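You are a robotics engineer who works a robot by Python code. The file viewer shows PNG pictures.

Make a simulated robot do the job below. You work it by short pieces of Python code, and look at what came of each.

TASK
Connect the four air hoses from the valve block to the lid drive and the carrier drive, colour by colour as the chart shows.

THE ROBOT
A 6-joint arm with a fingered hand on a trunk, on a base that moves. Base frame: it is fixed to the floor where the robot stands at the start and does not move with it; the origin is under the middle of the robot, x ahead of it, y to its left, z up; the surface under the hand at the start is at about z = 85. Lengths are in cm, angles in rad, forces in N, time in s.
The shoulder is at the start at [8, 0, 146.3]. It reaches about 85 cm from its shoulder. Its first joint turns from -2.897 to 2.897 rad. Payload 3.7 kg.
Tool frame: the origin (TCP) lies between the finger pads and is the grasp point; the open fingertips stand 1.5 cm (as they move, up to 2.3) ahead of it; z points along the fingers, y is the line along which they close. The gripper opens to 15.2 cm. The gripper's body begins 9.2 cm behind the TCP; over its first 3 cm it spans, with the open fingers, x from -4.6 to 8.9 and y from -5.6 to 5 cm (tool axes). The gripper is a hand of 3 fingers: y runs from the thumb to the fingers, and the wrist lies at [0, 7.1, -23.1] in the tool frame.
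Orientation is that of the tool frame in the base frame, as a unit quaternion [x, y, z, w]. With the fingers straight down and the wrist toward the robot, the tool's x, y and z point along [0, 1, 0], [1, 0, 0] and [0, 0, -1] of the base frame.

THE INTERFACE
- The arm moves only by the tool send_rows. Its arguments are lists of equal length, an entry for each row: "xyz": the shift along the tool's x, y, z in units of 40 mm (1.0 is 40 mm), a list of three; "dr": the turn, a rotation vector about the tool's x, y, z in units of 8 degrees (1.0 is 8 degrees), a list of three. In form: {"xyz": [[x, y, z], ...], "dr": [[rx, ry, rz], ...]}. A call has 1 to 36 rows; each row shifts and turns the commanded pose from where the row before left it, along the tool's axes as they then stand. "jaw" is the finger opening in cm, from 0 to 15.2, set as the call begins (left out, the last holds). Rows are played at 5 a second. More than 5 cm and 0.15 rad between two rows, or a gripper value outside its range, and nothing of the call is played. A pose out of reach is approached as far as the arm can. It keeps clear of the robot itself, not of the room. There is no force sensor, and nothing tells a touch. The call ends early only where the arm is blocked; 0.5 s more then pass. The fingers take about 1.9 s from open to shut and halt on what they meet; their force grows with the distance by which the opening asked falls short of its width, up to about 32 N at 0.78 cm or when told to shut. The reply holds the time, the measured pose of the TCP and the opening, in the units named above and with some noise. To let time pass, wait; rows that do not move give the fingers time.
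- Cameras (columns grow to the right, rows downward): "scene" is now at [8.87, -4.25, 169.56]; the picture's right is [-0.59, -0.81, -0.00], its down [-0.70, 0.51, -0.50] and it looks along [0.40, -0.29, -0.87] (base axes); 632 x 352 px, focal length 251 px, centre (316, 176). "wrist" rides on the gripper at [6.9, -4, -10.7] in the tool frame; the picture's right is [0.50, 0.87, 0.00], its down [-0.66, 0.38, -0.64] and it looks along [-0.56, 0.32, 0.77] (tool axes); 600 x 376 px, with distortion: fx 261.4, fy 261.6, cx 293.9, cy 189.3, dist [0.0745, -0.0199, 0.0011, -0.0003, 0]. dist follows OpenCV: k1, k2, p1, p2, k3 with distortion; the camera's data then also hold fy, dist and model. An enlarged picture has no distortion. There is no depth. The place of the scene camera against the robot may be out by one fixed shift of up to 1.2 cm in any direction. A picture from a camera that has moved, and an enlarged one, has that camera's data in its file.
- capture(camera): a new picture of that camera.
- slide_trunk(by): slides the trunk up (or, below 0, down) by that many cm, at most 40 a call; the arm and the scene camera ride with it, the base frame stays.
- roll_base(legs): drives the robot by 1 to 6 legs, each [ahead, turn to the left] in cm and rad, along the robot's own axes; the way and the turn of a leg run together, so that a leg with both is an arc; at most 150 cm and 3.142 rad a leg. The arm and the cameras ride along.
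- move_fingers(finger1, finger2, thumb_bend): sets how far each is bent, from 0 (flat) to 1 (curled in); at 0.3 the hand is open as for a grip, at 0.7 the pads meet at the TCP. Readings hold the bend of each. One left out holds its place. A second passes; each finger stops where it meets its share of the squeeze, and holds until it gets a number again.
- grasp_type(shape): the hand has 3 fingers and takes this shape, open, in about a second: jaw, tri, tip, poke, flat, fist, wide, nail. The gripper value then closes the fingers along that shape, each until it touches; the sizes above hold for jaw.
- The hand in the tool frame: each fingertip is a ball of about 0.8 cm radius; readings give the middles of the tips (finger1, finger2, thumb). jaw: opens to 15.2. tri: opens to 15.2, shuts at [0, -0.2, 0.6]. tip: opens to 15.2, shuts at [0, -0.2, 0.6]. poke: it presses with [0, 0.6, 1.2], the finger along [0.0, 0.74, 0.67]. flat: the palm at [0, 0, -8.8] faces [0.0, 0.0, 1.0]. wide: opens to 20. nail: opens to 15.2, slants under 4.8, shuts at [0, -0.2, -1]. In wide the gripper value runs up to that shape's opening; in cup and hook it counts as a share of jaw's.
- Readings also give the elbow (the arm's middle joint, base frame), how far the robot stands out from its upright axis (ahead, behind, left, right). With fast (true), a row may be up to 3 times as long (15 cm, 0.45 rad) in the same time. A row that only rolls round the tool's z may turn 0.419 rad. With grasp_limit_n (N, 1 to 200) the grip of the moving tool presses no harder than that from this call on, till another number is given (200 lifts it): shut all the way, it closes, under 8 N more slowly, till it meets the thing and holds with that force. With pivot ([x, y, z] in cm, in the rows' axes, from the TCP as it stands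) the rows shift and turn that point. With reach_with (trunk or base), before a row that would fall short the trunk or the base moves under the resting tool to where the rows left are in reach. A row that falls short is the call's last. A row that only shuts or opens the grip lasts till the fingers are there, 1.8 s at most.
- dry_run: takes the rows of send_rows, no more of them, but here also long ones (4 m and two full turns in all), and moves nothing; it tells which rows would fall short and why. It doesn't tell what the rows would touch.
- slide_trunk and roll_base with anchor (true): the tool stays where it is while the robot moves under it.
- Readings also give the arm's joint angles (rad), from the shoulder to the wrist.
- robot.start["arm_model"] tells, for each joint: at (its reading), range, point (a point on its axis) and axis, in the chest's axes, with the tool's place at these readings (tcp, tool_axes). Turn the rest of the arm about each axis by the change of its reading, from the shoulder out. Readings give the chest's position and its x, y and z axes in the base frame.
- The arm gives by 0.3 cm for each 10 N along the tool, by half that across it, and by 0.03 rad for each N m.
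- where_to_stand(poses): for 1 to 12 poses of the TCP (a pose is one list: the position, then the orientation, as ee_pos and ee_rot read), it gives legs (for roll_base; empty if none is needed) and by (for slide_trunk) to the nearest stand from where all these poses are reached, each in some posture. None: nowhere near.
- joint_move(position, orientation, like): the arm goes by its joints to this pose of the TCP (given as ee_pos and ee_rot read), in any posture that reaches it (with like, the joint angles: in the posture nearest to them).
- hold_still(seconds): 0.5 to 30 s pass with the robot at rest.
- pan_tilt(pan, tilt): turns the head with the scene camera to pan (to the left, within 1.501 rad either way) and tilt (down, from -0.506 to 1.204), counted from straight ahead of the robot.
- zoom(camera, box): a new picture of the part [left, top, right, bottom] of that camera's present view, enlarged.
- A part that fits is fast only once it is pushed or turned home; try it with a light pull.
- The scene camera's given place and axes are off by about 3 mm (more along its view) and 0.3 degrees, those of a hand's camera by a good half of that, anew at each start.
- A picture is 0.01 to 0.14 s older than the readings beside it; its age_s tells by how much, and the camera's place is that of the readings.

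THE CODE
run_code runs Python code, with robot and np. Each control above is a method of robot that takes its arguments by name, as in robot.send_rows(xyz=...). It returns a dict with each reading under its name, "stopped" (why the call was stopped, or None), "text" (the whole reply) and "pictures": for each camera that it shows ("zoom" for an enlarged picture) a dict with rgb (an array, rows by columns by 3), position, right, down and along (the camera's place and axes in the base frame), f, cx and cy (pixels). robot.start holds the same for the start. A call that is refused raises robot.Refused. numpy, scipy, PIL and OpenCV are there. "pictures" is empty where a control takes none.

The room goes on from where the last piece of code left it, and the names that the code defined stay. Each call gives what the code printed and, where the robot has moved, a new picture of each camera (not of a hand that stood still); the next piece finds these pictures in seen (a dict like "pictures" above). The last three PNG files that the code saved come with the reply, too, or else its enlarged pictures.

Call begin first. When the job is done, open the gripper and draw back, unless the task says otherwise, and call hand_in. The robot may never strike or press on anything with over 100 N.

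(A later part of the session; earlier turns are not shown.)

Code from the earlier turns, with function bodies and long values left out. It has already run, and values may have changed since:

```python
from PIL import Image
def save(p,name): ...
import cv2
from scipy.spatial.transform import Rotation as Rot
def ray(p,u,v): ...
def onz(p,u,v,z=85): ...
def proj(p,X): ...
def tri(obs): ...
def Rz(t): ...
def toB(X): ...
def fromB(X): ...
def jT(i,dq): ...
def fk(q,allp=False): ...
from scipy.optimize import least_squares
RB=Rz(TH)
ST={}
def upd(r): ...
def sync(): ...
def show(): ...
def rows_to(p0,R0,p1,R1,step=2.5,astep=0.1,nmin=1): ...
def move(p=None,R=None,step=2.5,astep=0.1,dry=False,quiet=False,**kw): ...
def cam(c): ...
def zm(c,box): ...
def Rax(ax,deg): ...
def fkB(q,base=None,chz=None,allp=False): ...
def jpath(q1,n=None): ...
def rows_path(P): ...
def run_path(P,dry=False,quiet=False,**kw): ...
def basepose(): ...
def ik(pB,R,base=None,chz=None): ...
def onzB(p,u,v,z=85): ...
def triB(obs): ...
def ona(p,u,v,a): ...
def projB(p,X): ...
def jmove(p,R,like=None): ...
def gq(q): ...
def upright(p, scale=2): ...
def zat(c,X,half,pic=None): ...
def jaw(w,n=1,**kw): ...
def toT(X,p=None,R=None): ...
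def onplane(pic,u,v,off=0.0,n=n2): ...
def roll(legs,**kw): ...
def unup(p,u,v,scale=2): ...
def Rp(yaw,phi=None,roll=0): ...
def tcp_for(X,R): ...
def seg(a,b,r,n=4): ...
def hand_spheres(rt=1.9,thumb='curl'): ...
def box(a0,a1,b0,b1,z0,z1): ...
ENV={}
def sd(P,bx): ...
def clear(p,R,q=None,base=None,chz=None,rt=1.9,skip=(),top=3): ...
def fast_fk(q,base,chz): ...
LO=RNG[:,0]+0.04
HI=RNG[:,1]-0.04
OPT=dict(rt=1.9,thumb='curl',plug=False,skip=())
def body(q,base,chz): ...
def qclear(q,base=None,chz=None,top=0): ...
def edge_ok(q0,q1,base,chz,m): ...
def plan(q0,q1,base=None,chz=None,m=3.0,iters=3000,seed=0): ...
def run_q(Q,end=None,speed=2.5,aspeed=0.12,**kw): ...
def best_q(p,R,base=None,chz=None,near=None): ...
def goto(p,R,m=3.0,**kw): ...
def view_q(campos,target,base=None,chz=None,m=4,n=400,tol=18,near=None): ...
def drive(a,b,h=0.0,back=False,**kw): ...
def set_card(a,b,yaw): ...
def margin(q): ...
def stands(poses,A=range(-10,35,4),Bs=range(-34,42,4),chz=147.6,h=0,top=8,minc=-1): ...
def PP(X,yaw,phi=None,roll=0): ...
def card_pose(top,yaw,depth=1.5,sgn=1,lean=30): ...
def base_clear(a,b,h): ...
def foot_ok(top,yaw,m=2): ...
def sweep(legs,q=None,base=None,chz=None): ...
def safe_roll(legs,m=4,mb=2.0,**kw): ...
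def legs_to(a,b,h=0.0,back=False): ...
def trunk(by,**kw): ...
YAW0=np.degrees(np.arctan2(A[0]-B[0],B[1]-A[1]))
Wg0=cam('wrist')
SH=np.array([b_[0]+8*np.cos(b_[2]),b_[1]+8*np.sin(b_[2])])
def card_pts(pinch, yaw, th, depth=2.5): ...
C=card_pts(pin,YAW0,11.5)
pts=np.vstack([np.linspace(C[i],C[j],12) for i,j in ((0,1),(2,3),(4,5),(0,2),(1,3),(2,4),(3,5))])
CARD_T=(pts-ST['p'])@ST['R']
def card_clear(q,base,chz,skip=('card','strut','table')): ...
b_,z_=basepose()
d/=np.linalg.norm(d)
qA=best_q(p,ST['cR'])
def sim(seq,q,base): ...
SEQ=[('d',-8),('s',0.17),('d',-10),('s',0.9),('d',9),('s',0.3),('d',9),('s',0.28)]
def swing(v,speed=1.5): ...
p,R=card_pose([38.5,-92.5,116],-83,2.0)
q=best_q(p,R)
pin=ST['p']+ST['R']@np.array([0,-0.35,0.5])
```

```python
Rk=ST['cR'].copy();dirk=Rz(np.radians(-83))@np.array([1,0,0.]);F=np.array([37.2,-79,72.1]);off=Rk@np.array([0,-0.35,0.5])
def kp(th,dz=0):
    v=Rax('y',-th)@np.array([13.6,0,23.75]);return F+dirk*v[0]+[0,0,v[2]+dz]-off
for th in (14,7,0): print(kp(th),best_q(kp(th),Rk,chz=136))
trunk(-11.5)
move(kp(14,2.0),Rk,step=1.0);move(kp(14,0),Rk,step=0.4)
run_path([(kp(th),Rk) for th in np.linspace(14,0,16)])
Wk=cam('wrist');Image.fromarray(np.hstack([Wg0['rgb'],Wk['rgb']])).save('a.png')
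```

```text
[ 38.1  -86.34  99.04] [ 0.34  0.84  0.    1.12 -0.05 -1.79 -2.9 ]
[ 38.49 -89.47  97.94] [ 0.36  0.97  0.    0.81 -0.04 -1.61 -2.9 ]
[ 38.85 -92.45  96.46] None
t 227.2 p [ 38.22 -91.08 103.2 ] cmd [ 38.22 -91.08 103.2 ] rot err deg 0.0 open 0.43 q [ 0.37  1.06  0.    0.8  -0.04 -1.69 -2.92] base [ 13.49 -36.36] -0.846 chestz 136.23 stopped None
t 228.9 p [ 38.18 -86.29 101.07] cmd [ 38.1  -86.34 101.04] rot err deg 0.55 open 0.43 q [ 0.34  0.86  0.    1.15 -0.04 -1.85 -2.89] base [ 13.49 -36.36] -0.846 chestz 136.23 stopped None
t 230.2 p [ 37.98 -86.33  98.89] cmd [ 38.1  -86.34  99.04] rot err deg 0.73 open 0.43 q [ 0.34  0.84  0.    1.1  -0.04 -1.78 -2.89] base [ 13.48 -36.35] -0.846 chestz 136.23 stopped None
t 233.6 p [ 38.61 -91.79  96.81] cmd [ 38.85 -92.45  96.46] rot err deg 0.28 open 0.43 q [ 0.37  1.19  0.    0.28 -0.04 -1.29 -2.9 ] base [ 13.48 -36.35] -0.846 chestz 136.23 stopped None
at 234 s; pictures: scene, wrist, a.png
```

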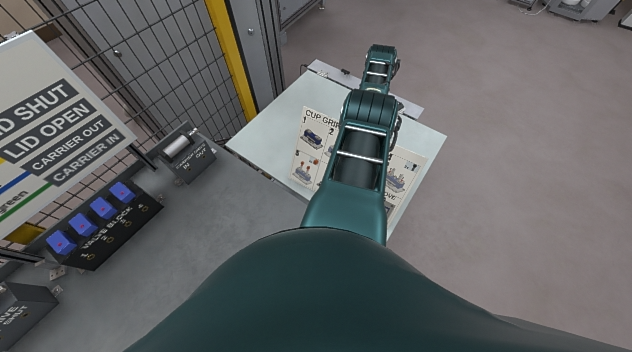

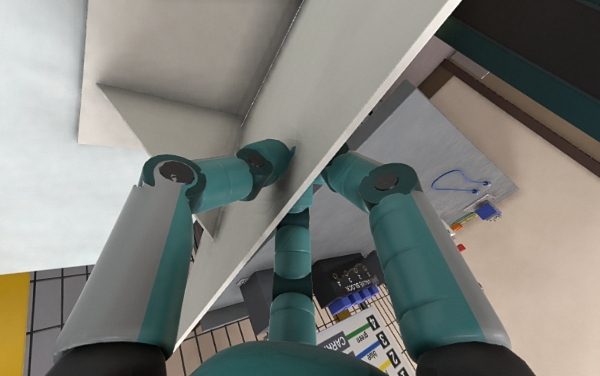

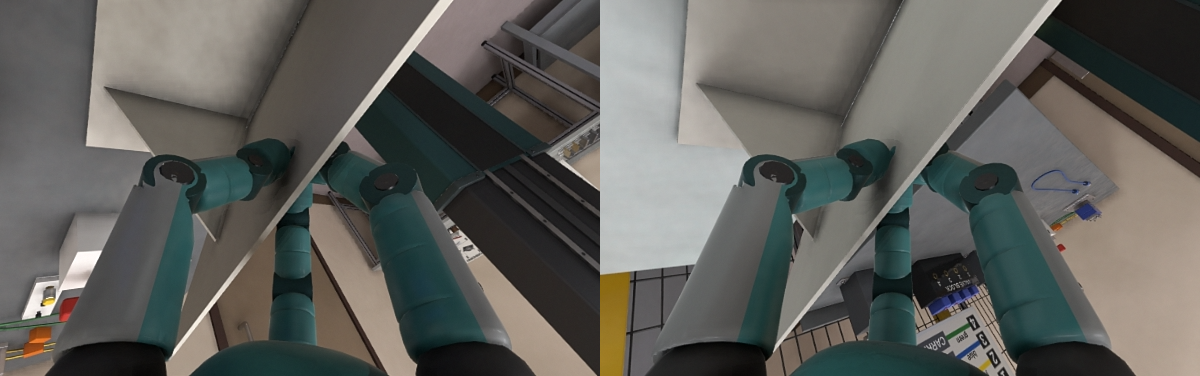

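```python
sync();trunk(-0.4)
jaw(1.2,n=3);jaw(7.5)
KPOSE=(ST['p'].copy(),ST['R'].copy(),basepose())
Wk2=cam('wrist')
trunk(11.8)
move(ST['cp']+[-0.5,4,4])
r=robot.pan_tilt(pan=0.6,tilt=1.0)
```

```text
t 234.2 p [ 38.61 -91.75  96.47] cmd [ 38.61 -91.75  96.47] rot err deg 0.0 open 0.42 q [ 0.37  1.19  0.    0.27 -0.04 -1.29 -2.9 ] base [ 13.49 -36.36] -0.846 chestz 135.93 stopped None
t 239.0 p [ 38.67 -91.8  108.03] cmd [ 38.67 -91.8  108.03] rot err deg 0.0 open 7.41 q [ 0.37  1.19  0.    0.27 -0.04 -1.29 -2.9 ] base [ 13.48 -36.35] -0.846 chestz 147.34 stopped None
t 240.8 p [ 38.18 -87.87 112.21] cmd [ 38.17 -87.8  112.03] rot err deg 0.0 open 7.45 q [ 0.36  0.92  0.    1.03 -0.04 -1.78 -2.9 ] base [ 13.48 -36.35] -0.846 chestz 147.34 stopped None
at 242 s; pictures: scene, wrist
```

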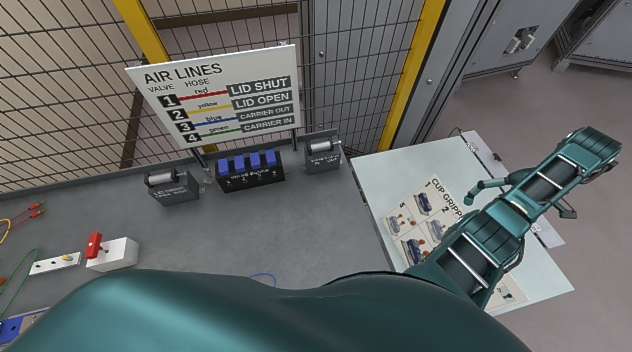

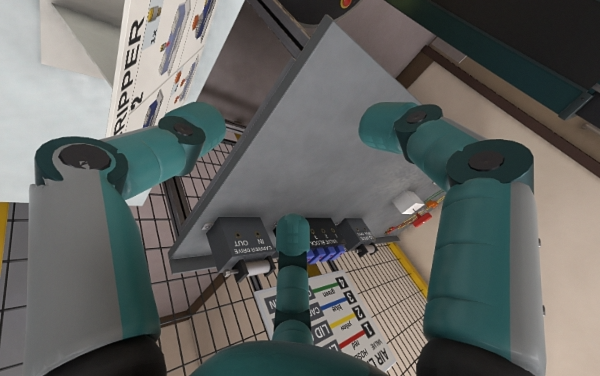

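```python
def set_card(a,b,yaw,z=85.):
    Rc=Rz(np.radians(yaw));o=np.array([a,b,z])
    ENV['card']=(o+Rc@np.array([7.5,0,13.2]),np.array([0.3,21.4,15.2]),Rc@Rax('y',30))
    ENV['strut']=(o+Rc@np.array([10.5,0,6]),np.array([4.0,13.5,12]),Rc@Rax('y',-19))
set_card(37.2,-79,-83,72.1)
S16=cam('scene')
PHI=25.
for chz in (147,140,134,128):
    print(chz,[None if q is None else np.round(q[[3,5]],2).tolist() for q in [best_q(*PP(X,y),chz=chz) for X,y in (([75.3,-32,90.5],0),([69,-32,90.5],0),([69,-32,97],0),([75.3,-61,90.5],0),([69,-61,90.5],0),([40.5,7.4,85.8],90),([40.5,7.4,95],90))]])
upd(robot.grasp_type(shape='jaw'))
def fingers(f=None,th=None,wait=0.5):
    kw={}
    if f is not None: kw.update(finger1=float(np.ravel(f)[0]),finger2=float(np.ravel(f)[-1]))
    if th is not None: kw['thumb_bend']=float(th)
    upd(robot.move_fingers(**kw))
    if wait: upd(robot.hold_still(seconds=wait))
    print('bend',ST['r']['bend'],ST['r']['fingertips'])
fingers(th=1.0,wait=1);fingers(0.6)
OPT.update(rt=2.7,thumb='curl')
```

```text
147 [None, [0.95, -1.76], None, None, [0.7, -1.63], None, None]
140 [[0.75, -1.8], None, None, None, [1.07, -1.94], None, None]
134 [None, None, None, [0.77, -1.91], None, None, None]
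128 [None, None, None, None, None, None, None]
bend [0.3, 0.3, 1.0] [[7.33, 4.27, 0.6], [-7.39, 4.17, 0.63], [0.04, 2.96, -4.25]]
bend [0.6, 0.6, 1.0] [[2.42, 1.43, 0.57], [-2.32, 1.37, 0.73], [-0.02, 2.95, -4.32]]
at 247 s; pictures: scene, wrist
```

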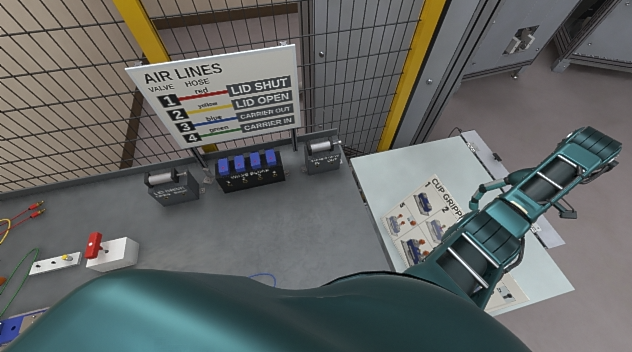

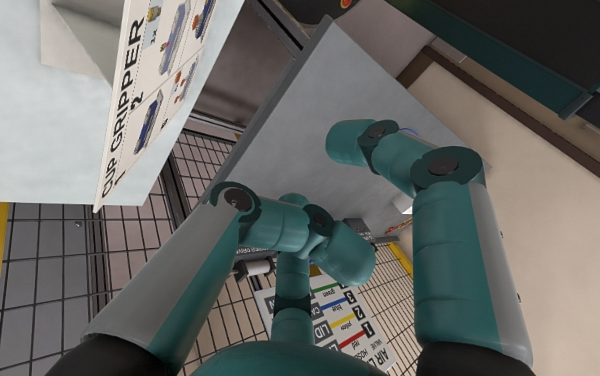

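```python
for phi in (25,30,35):
  for sa in (19,23,27,31,35):
    for chz in (147.7,):
        base=(sa-8,-32,0);out=[]
        for z in (90.5,95,100):
            ok=[a for a in np.arange(50,90,0.5) if best_q(*PP([a,-32,z],0,phi),base,chz) is not None]
            out.append((float(min(ok)),float(max(ok))) if ok else None)
        print(phi,sa,chz,out)
```

```text
25 19 147.7 [(56.5, 73.5), (68.0, 76.5), (74.5, 79.0)]
25 23 147.7 [(60.5, 77.5), (72.0, 80.5), (78.5, 83.0)]
25 27 147.7 [(50.0, 81.5), (76.0, 84.5), (82.5, 87.0)]
25 31 147.7 [(50.0, 85.5), (80.0, 88.5), (86.5, 89.5)]
25 35 147.7 [(50.0, 89.5), (84.0, 89.5), None]
30 19 147.7 [(50.0, 75.5), (64.5, 78.0), (73.0, 80.5)]
30 23 147.7 [(50.0, 79.5), (68.5, 82.0), (77.0, 84.5)]
30 27 147.7 [(50.0, 83.5), (72.5, 86.0), (81.0, 88.5)]
30 31 147.7 [(50.0, 87.5), (50.0, 89.5), (85.0, 89.5)]
30 35 147.7 [(50.0, 89.5), (50.0, 89.5), (89.0, 89.5)]
35 19 147.7 [(50.0, 77.0), (50.0, 80.0), (70.5, 82.5)]
35 23 147.7 [(50.0, 81.0), (50.0, 84.0), (74.5, 86.5)]
35 27 147.7 [(50.0, 85.0), (50.0, 88.0), (78.5, 89.5)]
35 31 147.7 [(50.0, 89.0), (50.0, 89.5), (82.5, 89.5)]
35 35 147.7 [(50.0, 89.5), (50.0, 89.5), (50.0, 89.5)]
at 247 s; pictures: none, as the robot has not moved
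```

```python
PHI=30.
def gotoq(q,m=3.0,**kw):
    Q=plan(ST['q'],np.array(q,float),m=m);assert Q is not None,'no plan';run_q(Q,**kw)
QT2=np.array([0,0.45,0,1.9,0,-1.9,-2.0]);print(fast_fk(QT2,*basepose())[0],qclear(QT2,top=2))
gotoq(QT2,m=5)
L=legs_to(21,-31.5,-0.8);safe_roll(L);print(base_clear(*basepose()[0]))
trunk(147.7-basepose()[1])
r=robot.pan_tilt(pan=0.75,tilt=1.1)
p,R=PP([69,-32,93],0);q=best_q(p,R);print(q,qclear(q,top=3));Q=plan(ST['q'],q,m=4);print(np.array(Q))
```

```text
[ 55.26 -70.4  112.34] [(21.87, 'card', 'th'), (23.83, 'carcyl', 'f2')]
t 250.1 p [ 55.15 -70.61 112.29] cmd [ 55.26 -70.4  112.34] rot err deg 0.49 open 3.98 q [ 0.    0.45  0.    1.9  -0.   -1.9  -2.01] base [ 13.48 -36.35] -0.846 chestz 147.34 stopped None
sweep ((10.95, 'chart', 'f2'), 3.4, array([ 21. , -31.5,  -0.8]))
t 258.1 p [ 65.13 -61.95 112.22] cmd [ 65.13 -61.95 112.22] rot err deg 0.0 open 3.95 q [-0.    0.45  0.    1.9  -0.01 -1.9  -2.  ] base [ 20.83 -31.15] -0.762 chestz 147.37 stopped None
chest ((np.float64(20.7710518935108), np.float64(-31.317948579641694), np.float64(-0.7634795832304142)), np.float64(147.37)) stands out [57.4, 26.8, 30.4, 30.4]
3.907882551398123
t 258.9 p [ 65.19 -61.89 112.52] cmd [ 65.19 -61.89 112.52] rot err deg 0.0 open 3.95 q [-0.    0.45  0.    1.9  -0.01 -1.9  -2.  ] base [ 20.83 -31.15] -0.76 chestz 147.62 stopped None
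[-0.89  0.19  0.    1.58  0.02 -1.95  0.14] [(6.5, 'valve', 'f1'), (7.11, 'valves', 'f1'), (7.36, 'table', 'f1')]
[[-0.    0.45  0.    1.9  -0.01 -1.9  -2.  ]
 [-0.36  0.16  0.    1.55  0.14 -1.75 -1.17]
 [-0.89  0.19  0.    1.58  0.02 -1.95  0.14]]
at 260 s; pictures: scene, wrist
```

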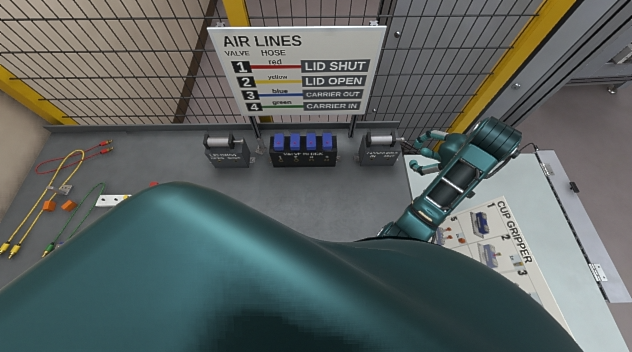

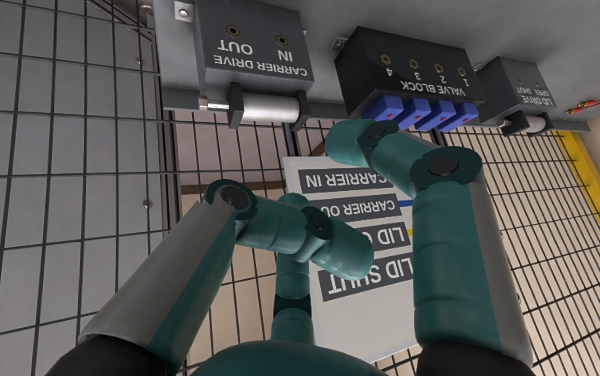

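```python
PORT=dict(open=[77.1,1.7,90.5],shut=[77.1,-4.3,90.5],v1=[77.1,-21.1,90.5],v2=[77.1,-26.6,90.5],v3=[77.1,-32.1,90.5],v4=[77.1,-37.6,90.5],cin=[77.1,-55.5,90.5],cout=[77.1,-61.5,90.5])
PORT={k:np.array(v) for k,v in PORT.items()}
w=cam('wrist')
for k,uv in dict(cout=(232.5,31),cin=(282,41),v4=(387,60.5),v3=(415,64),v2=(439,68),v1=(462,72)).items(): print(k,ona(w,*uv,77.1))
def zw(X,half=50,w=None):
    z=zat('wrist',X,half,w);z['tp']=ST['p'].copy();z['tR']=ST['R'].copy();return z
OBS=[]
def look_ports(names,half=50):
    upd(robot.hold_still(seconds=0.5));w=cam('wrist');out=[]
    for k in names:
        u,v=projB(w,PORT[k]);
        if not(10<u<590 and 10<v<366): continue
        z=zw(PORT[k],half,w);z['name']=k;OBS.append(z);out.append(z)
    return out
def sheet(ims,cols=3,name='a.png',scale=1):
    ims=[cv2.resize(i,(600,376)) if i.shape[:2]!=(376,600) else i for i in ims]
    while len(ims)%cols: ims.append(np.zeros_like(ims[0]))
    im=np.vstack([np.hstack(ims[i:i+cols]) for i in range(0,len(ims),cols)])
    if scale!=1: im=cv2.resize(im,None,fx=scale,fy=scale,interpolation=cv2.INTER_AREA)
    Image.fromarray(im).save(name)
o1=look_ports(['cout','cin','v4','v3','v2','v1'])
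run_q(Q)
o2=look_ports(['v4','v3','v2'])
sheet([o['rgb'] for o in o1+o2])
```

```text
cout [ 77.1  -60.32  90.79]
cin [ 77.1  -54.32  90.83]
v4 [ 77.1  -37.6   90.97]
v3 [ 77.1  -31.89  90.77]
v2 [ 77.1  -26.57  90.8 ]
v1 [ 77.1  -21.03  90.89]
t 265.5 p [ 67.79 -31.89  93.24] cmd [ 67.9  -32.02  93.05] rot err deg 0.17 open 3.95 q [-0.9   0.18  0.    1.59  0.02 -1.95  0.14] base [ 20.83 -31.15] -0.76 chestz 147.61 stopped None
at 266 s; pictures: scene, wrist, a.png
```

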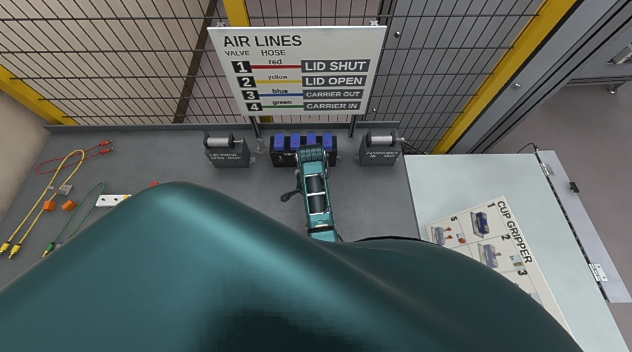

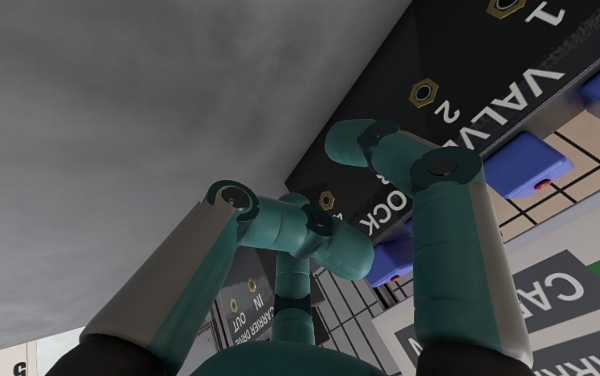

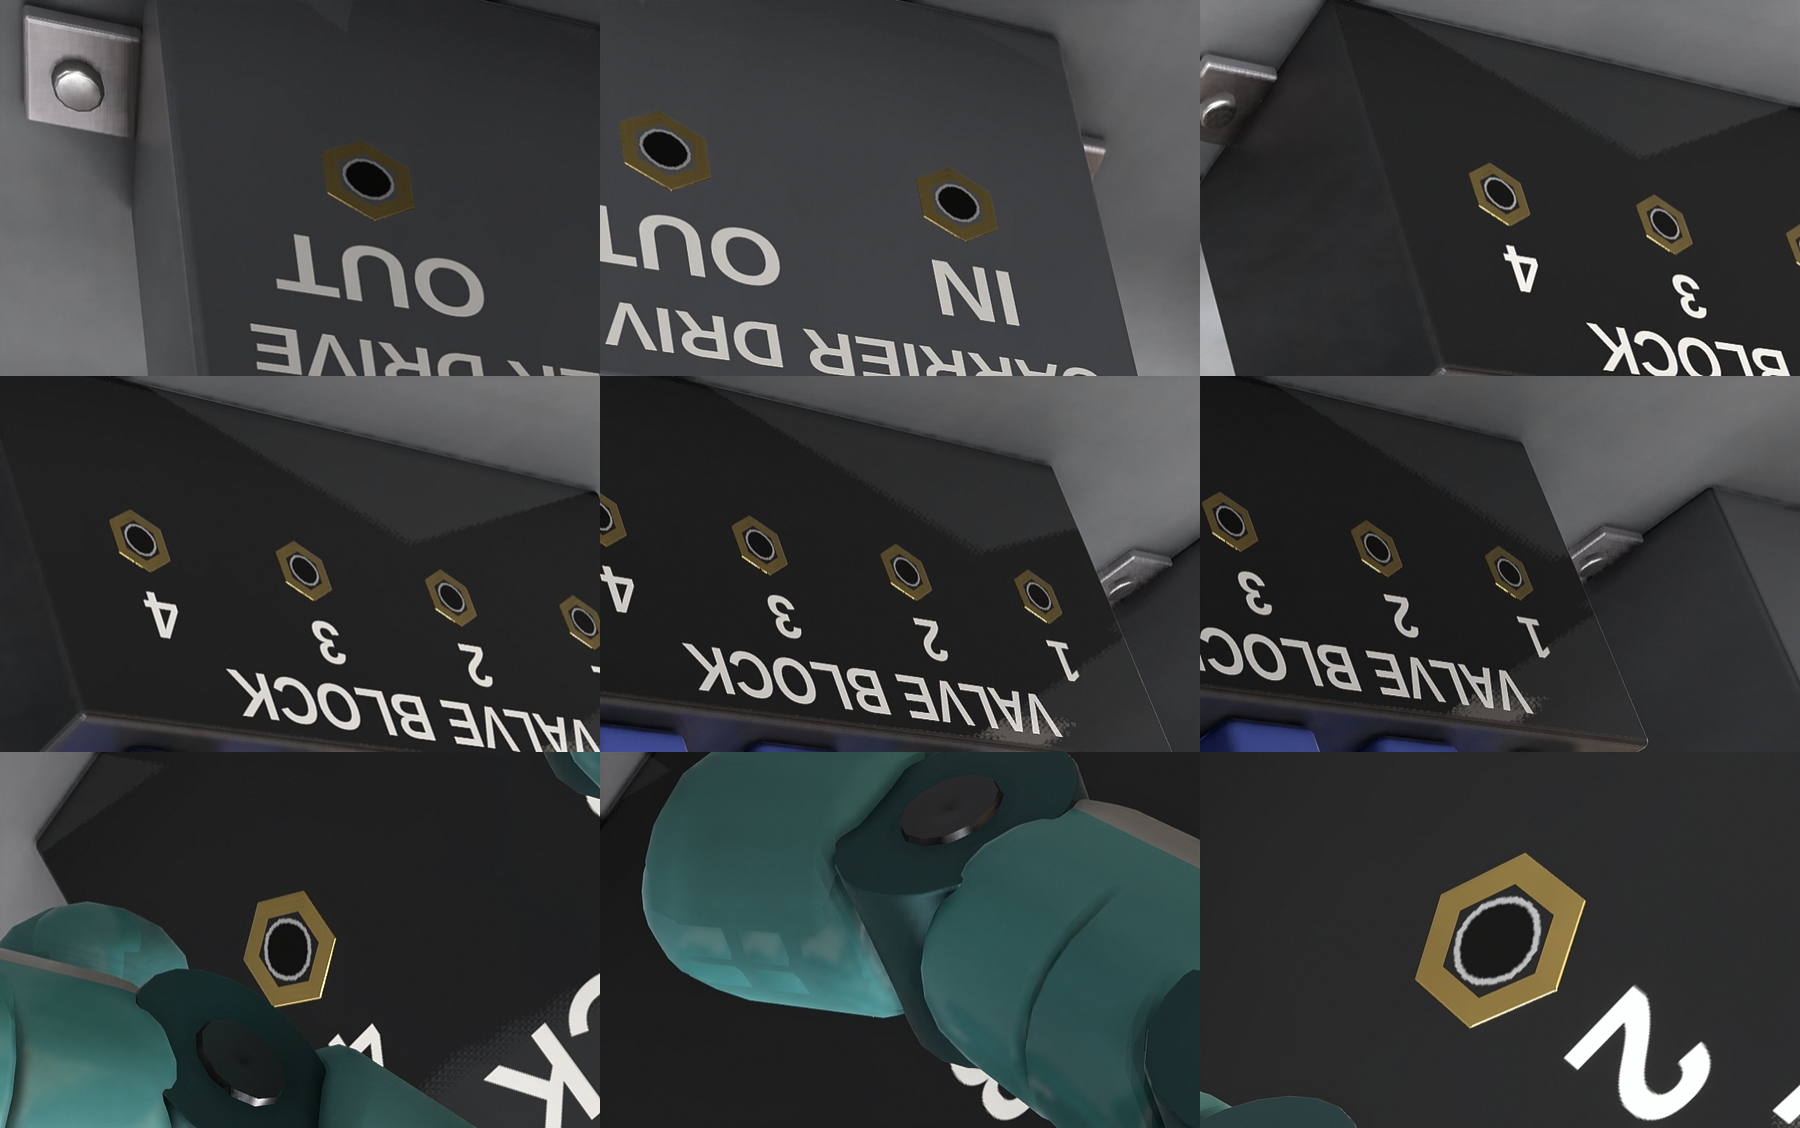

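```python
PORT['cin'][1]=-54.3;PORT['cout'][1]=-60.3
def find_ring(z,X=None,rad=90):
    im=z['rgb'].astype(np.float32);u0,v0=projB(z,PORT[z['name']] if X is None else X)
    g=im.min(2);brass=((im[...,0]-im[...,2])>25)&(im[...,0]>im[...,1]-3)&(im[...,1]>im[...,2]+12)
    brass=cv2.morphologyEx(brass.astype(np.uint8),cv2.MORPH_CLOSE,np.ones((3,3),np.uint8))
    cs,hi=cv2.findContours(brass,cv2.RETR_CCOMP,cv2.CHAIN_APPROX_NONE);best=None
    for c,h in zip(cs,hi[0] if hi is not None else []):
        if h[3]<0 or cv2.contourArea(c)<250: continue
        m=cv2.moments(c);cx,cy=m['m10']/m['m00'],m['m01']/m['m00'];d=np.hypot(cx-u0,cy-v0)
        if d<rad and (best is None or d<best[0]): best=(d,c)
    if best is None: return None
    mask=np.zeros(g.shape,np.uint8);cv2.drawContours(mask,[best[1]],-1,1,-1)
    vals=g[mask>0];th=np.percentile(vals,93)*0.75
    ys,xs=np.nonzero((mask>0)&(g>th)&(~brass.astype(bool)))
    if len(xs)<30: return None
    e=cv2.fitEllipse(np.c_[xs,ys].astype(np.float32));return e
poses=[([68,-37,90.5],0,30,0),([72,-35,89.5],0,30,0),([72,-29.3,89.5],0,30,0),([66,-28,90.5],0,30,0),([69,-33,92],-30,30,0),([68,-38,93],30,30,0),([69,-36,93],0,30,25),([69,-31,93],0,30,-25),([66,-36,96],45,15,0),([70,-58,90.5],0,30,0),([72,-57.3,89.5],0,30,0),([69,-63,90.5],10,30,0),([68,-62,93],30,30,0)]
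for X,y,ph,ro in poses:
    p,R=PP(X,y,ph,ro);q=best_q(p,R)
    if q is None or qclear(q)<2: print('skip',X,y,ro,None if q is None else qclear(q,top=1));continue
    gotoq(q,m=2,quiet=True)
    look_ports(['v1','v2','v3','v4','cin','cout'])
for z in OBS: z['e']=find_ring(z)
print(len(OBS),sum(z['e'] is not None for z in OBS))
```

```text
skip [66, -36, 96] 45 0 None
61 33
at 291 s; pictures: scene, wrist, 327_zoom.png, 331_zoom.png, 332_zoom.png
```

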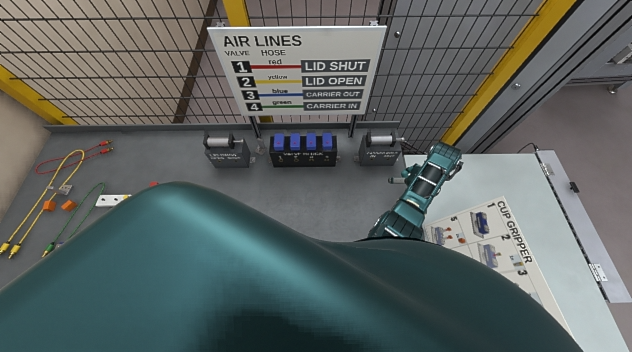

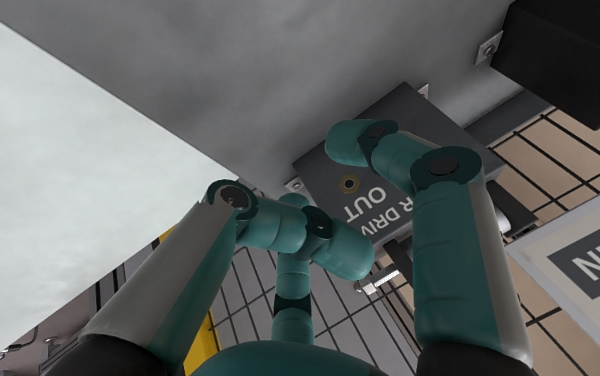

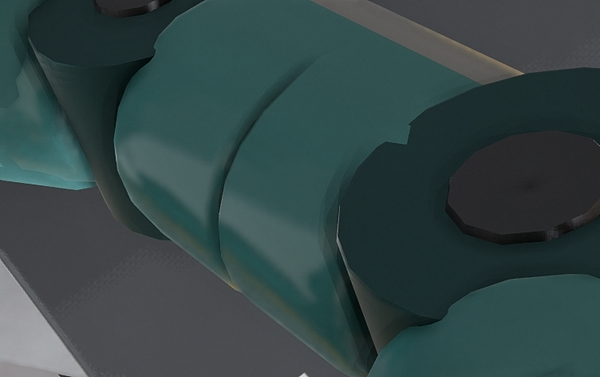

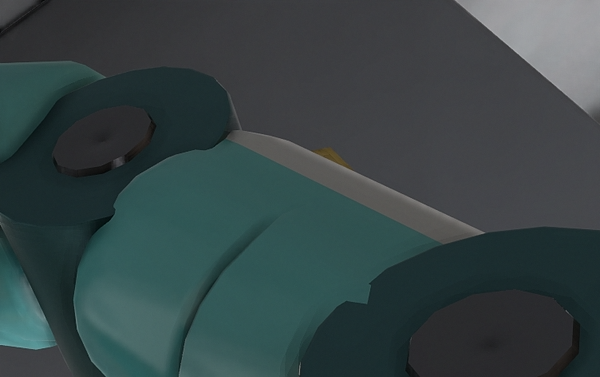

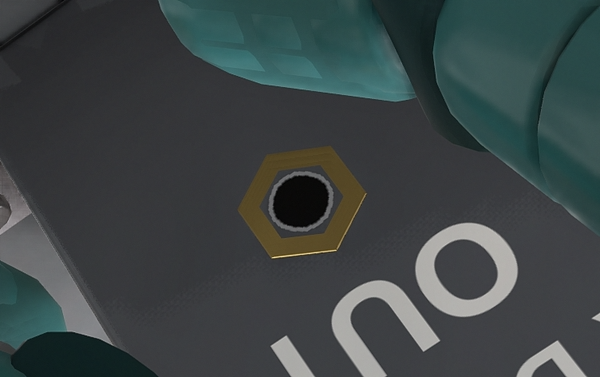

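```python
DC=np.zeros(6)
def campose(z,dc=None):
    dc=DC if dc is None else dc
    Rc=RB.T@np.array([z['right'],z['down'],z['along']]).T
    U,_,Vt=np.linalg.svd(Rc);Rc=U@Vt
    return toB(z['position'])+Rc@dc[:3],Rc@Rot.from_rotvec(dc[3:]).as_matrix()
def pj(z,X,dc=None):
    o,Rc=campose(z,dc);c=(np.atleast_2d(X)-o)@Rc
    return np.c_[z['cx']+z['f']*c[:,0]/c[:,2],z['cy']+z['f']*c[:,1]/c[:,2]],c[:,2]
good=[z for z in OBS if z['e'] is not None];names=['v1','v2','v3','v4','cin','cout']
def res(x,fix=False):
    r=[]
    for z in good:
        X=x[6+3*names.index(z['name']):][:3];uv,d=pj(z,X,x[:6]*(0 if fix else 1));r+=list((uv[0]-z['e'][0])*d[0]/z['f'])
    return np.r_[r,x[:3]*0.03/0.2,x[3:6]*0.03/0.004]
x0=np.r_[np.zeros(6),np.concatenate([PORT[k] for k in names])]
for fix in (True,False):
    s=least_squares(res,x0,args=(fix,),loss='soft_l1',f_scale=0.05);print(fix,np.round(s.x[:3],3),np.round(np.degrees(s.x[3:6]),3),'rms',np.sqrt(np.mean(s.fun[:-6]**2)));print(np.round(s.x[6:].reshape(-1,3),3).tolist())
for z,r_ in zip(good,s.fun[:-6].reshape(-1,2)): print(z['name'],z['tp'],np.round(r_,3).tolist(),round(max(z['e'][1])*pj(z,PORT[z['name']])[1][0]/z['f'],2))
print(good[0]['position'].tolist(),good[0]['right'].tolist(),good[0]['f'],good[0]['cx'])
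```

```text
True [0. 0. 0.] [0. 0. 0.] rms 0.1157644508981411
[[77.036, -21.008, 90.474], [77.055, -26.626, 90.511], [77.016, -32.159, 90.517], [77.013, -37.776, 90.486], [77.034, -54.32, 90.491], [77.136, -60.313, 90.511]]
False [-0.23 -0.29  0.08] [ 0.07  0.49 -0.46] rms 0.05653476788196527
[[76.826, -20.837, 90.122], [76.901, -26.436, 90.167], [77.004, -31.97, 90.134], [77.046, -37.612, 90.155], [77.274, -54.212, 90.179], [77.38, -60.236, 90.161]]
cout [ 65.24 -61.89 112.51] [0.003, 0.017] 0.98
cin [ 65.24 -61.89 112.51] [0.017, 0.017] 0.94
v4 [ 65.24 -61.89 112.51] [-0.002, -0.013] 0.9
v3 [ 65.24 -61.89 112.51] [0.002, -0.005] 0.9
v2 [ 65.24 -61.89 112.51] [-0.0, -0.011] 0.89
v1 [ 65.24 -61.89 112.51] [-0.001, -0.046] 0.89
v4 [ 67.81 -31.92  93.23] [0.018, -0.051] 0.9
v2 [ 67.81 -31.92  93.23] [0.011, -0.009] 1.05
v2 [ 66.85 -36.92  90.53] [-0.104, -0.142] 1.31
v3 [ 66.85 -36.92  90.53] [-0.082, -0.201] 1.04
cout [ 66.85 -36.92  90.53] [-0.1, -0.211] 0.95
v2 [ 70.85 -35.15  89.71] [0.032, -0.041] 1.21
v4 [ 70.85 -35.15  89.71] [-0.018, -0.01] 0.89
cin [ 70.85 -35.15  89.71] [-0.008, 0.004] 0.96
cout [ 70.85 -35.15  89.71] [0.009, -0.024] 0.98
v1 [ 70.98 -29.37  89.46] [0.022, -0.128] 1.22
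cin [ 70.98 -29.37  89.46] [0.009, -0.118] 0.98
v1 [ 64.81 -28.09  90.5 ] [0.017, 0.042] 1.14
v3 [ 64.81 -28.09  90.5 ] [0.024, 0.053] 0.89
cin [ 64.81 -28.09  90.5 ] [-0.008, 0.106] 0.96
cout [ 64.81 -28.09  90.5 ] [0.001, 0.078] 0.97
v3 [ 68.1  -32.52  91.96] [0.032, 0.01] 0.92
v1 [ 67.03 -38.48  93.04] [-0.009, 0.028] 1.14
v2 [ 67.03 -38.48  93.04] [0.014, 0.059] 1.05
v4 [ 67.03 -38.48  93.04] [0.015, 0.044] 0.91
v2 [ 67.89 -35.98  93.  ] [0.005, 0.028] 1.1
v4 [ 67.89 -35.98  93.  ] [-0.003, 0.004] 0.9
v1 [ 67.93 -30.88  93.14] [-0.013, 0.005] 1.37
v2 [ 67.93 -30.88  93.14] [-0.017, 0.046] 1.04
v4 [ 67.93 -30.88  93.14] [-0.011, 0.02] 0.89
cout [ 68.9  -58.    90.41] [0.028, 0.04] 0.89
cin [ 67.74 -63.12  90.45] [-0.016, -0.004] 1.14
cout [ 66.92 -62.52  93.05] [-0.005, -0.01] 0.92
[-7.66, -85.9, 116.83] [0.3548, 0.9174, 0.1803] 1609.3 734.5
at 291 s; pictures: none, as the robot has not moved
```

```python
for k,b in zip(names,(-21.0,-26.6,-32.2,-37.8,-54.3,-60.3)): PORT[k]=np.array([77.05,b,90.5])
fingers(0.615)
p,R=PP([40.5,7.2,91],90);q=best_q(p,R);print(q,qclear(q,top=3),best_q(*PP([40.5,7.2,85.8],90)))
gotoq(q,m=3)
upd(robot.hold_still(seconds=0.5));w=cam('wrist')
zA=zw([40.4,8,85.75],50,w);zB=zw([36.2,8.4,85.75],50,w)
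sheet([zA['rgb'],zB['rgb']],2,scale=1.5)
```

```text
bend [0.61, 0.61, 1.0] [[2.27, 1.3, 0.54], [-2.17, 1.33, 0.63], [-0.01, 2.93, -3.95]]
Traceback (most recent call last):
  File "code58", line 4, in <module>
    p,R=PP([40.5,7.2,91],90);q=best_q(p,R);print(q,qclear(q,top=3),best_q(*PP([40.5,7.2,85.8],90)))
                                                   ~~~~~~^^^^^^^^^
  File "code25", line 26, in qclear
    P,r,N=body(q,base,chz)
          ~~~~^^^^^^^^^^^^
  File "code25", line 21, in body
    S,N=HS[key];p,R,sh,el,wr,f0=fast_fk(q,base,chz)
                                ~~~~~~~^^^^^^^^^^^^
  File "code25", line 8, in fast_fk
    R1=Rc@RZ(-q[0]);R2=R1@RY(-q[1]);el=sh+R2@np.array([3.5,0,-34.13]);R3=R1@RY(-q[1]-q[3]);wr=el+R3@np.array([-3.5,0,-26.17])
              ~^^^
TypeError: 'NoneType' object is not subscriptable
at 293 s; pictures: scene, wrist
```

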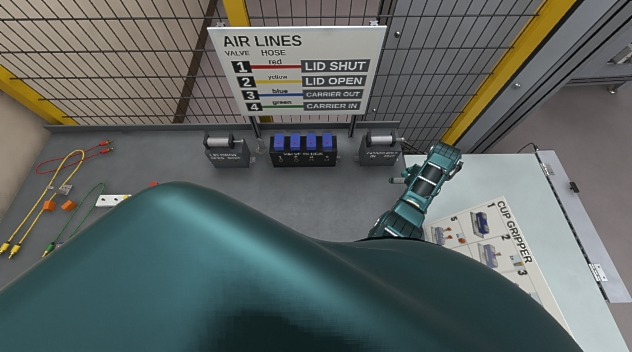

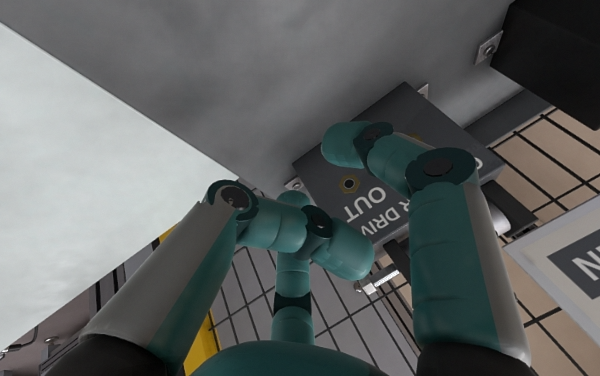

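```python
for z in (85.8,88,89,91,94):
    print(z,[np.round(q,2) for q in ik(*PP([40.5,7.2,z],90))])
```

```text
85.8 [array([-1.98,  0.33,  0.  ,  1.1 , -0.06, -1.59, -0.35])]
88 [array([-1.98,  0.31,  0.  ,  1.21, -0.06, -1.69, -0.36])]
89 [array([-1.98,  0.31,  0.  ,  1.26, -0.06, -1.73, -0.36])]
91 [array([-1.98,  0.3 ,  0.  ,  1.34, -0.06, -1.81, -0.37])]
94 [array([-1.98,  0.3 ,  0.  ,  1.46, -0.06, -1.92, -0.37])]
at 293 s; pictures: none, as the robot has not moved
```

```python
LO[0]=-2.25;HI[0]=2.25
p,R=PP([40.5,7.2,90],90);q=best_q(p,R);print(q,qclear(q,top=3))
Q=plan(ST['q'],q,m=3);print(np.array(Q));run_q(Q)
upd(robot.hold_still(seconds=0.5));w=cam('wrist')
zA=zw([40.4,8,85.75],50,w);zB=zw([36.2,8.4,85.75],50,w)
sheet([zA['rgb'],zB['rgb']],2,scale=1.5)
```

```text
[-1.98  0.3   0.    1.3  -0.06 -1.77 -0.36] [(4.36, 'table', 'f1'), (10.72, 'col', ''), (12.07, 'key', 'f2')]
[[-0.09  0.5   0.    1.1  -0.16 -1.66 -1.21]
 [-0.28  0.24  0.    1.36  0.09 -1.67 -0.91]
 [-1.82  0.19  0.    1.39  0.12 -1.76 -0.8 ]
 [-1.98  0.3   0.    1.3  -0.06 -1.77 -0.36]]
t 301.3 p [40.59  6.16 90.15] cmd [40.5   6.1  90.06] rot err deg 0.33 open 3.93 q [-1.98  0.31  0.    1.29 -0.07 -1.77 -0.36] base [ 20.83 -31.15] -0.76 chestz 147.61 stopped None
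at 302 s; pictures: scene, wrist, a.png
```

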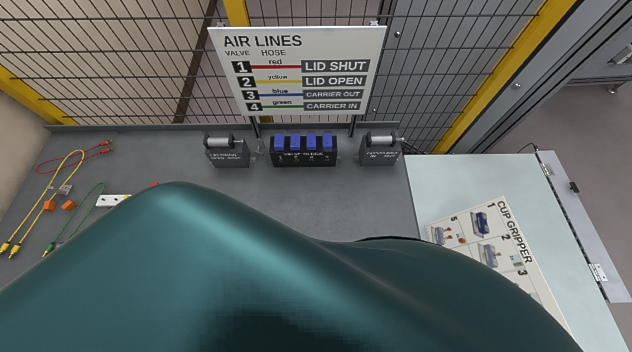

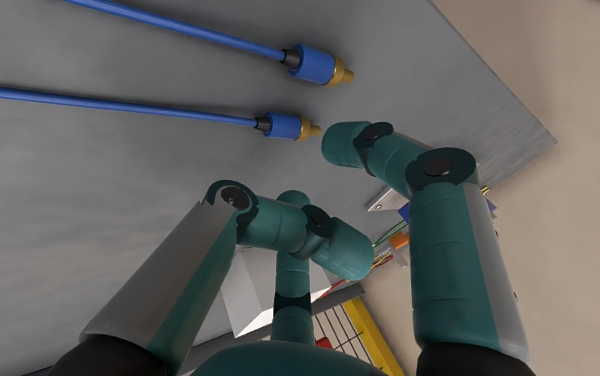

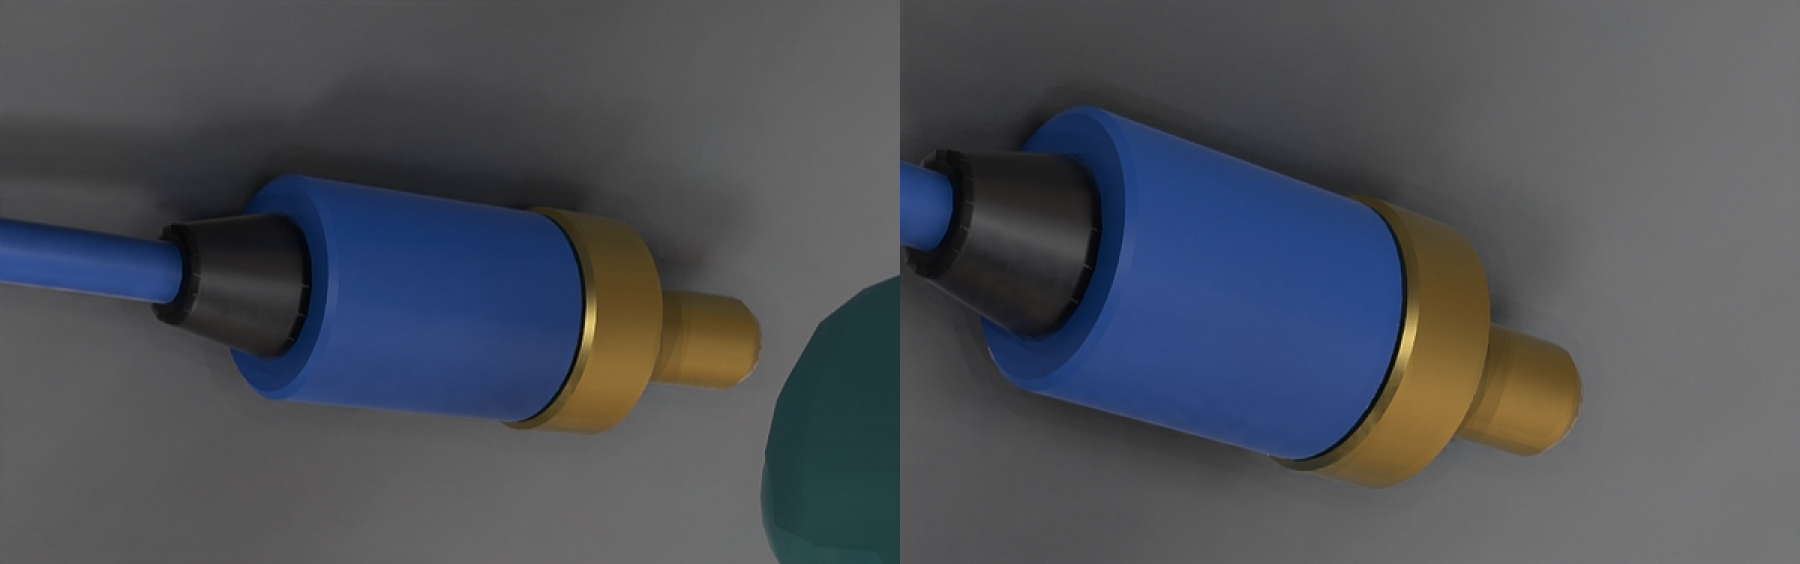

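```python
PV=[(zA,0),(zB,1)]
for X,y,ph in (([42.5,9,91],55,20),([40,9.5,90],30,15)):
    p,R=PP(X,y,ph);q=best_q(p,R);print(q,qclear(q,top=1));gotoq(q,m=2,quiet=True)
    upd(robot.hold_still(seconds=0.5));w=cam('wrist')
    PV+=[(zw([40.4,8,85.75],60,w),0),(zw([36.2,8.4,85.75],66,w),1)]
sheet([z['rgb'] for z,i in PV[2:]],2,scale=1.5)
```

```text
[-2.01  0.52  0.    1.01  0.1  -1.87  0.3 ] [(5.3, 'table', 'f1')]
[-2.05  0.61  0.    0.81  0.3  -1.74  0.77] [(4.26, 'table', 'f1')]
at 306 s; pictures: scene, wrist, a.png
```

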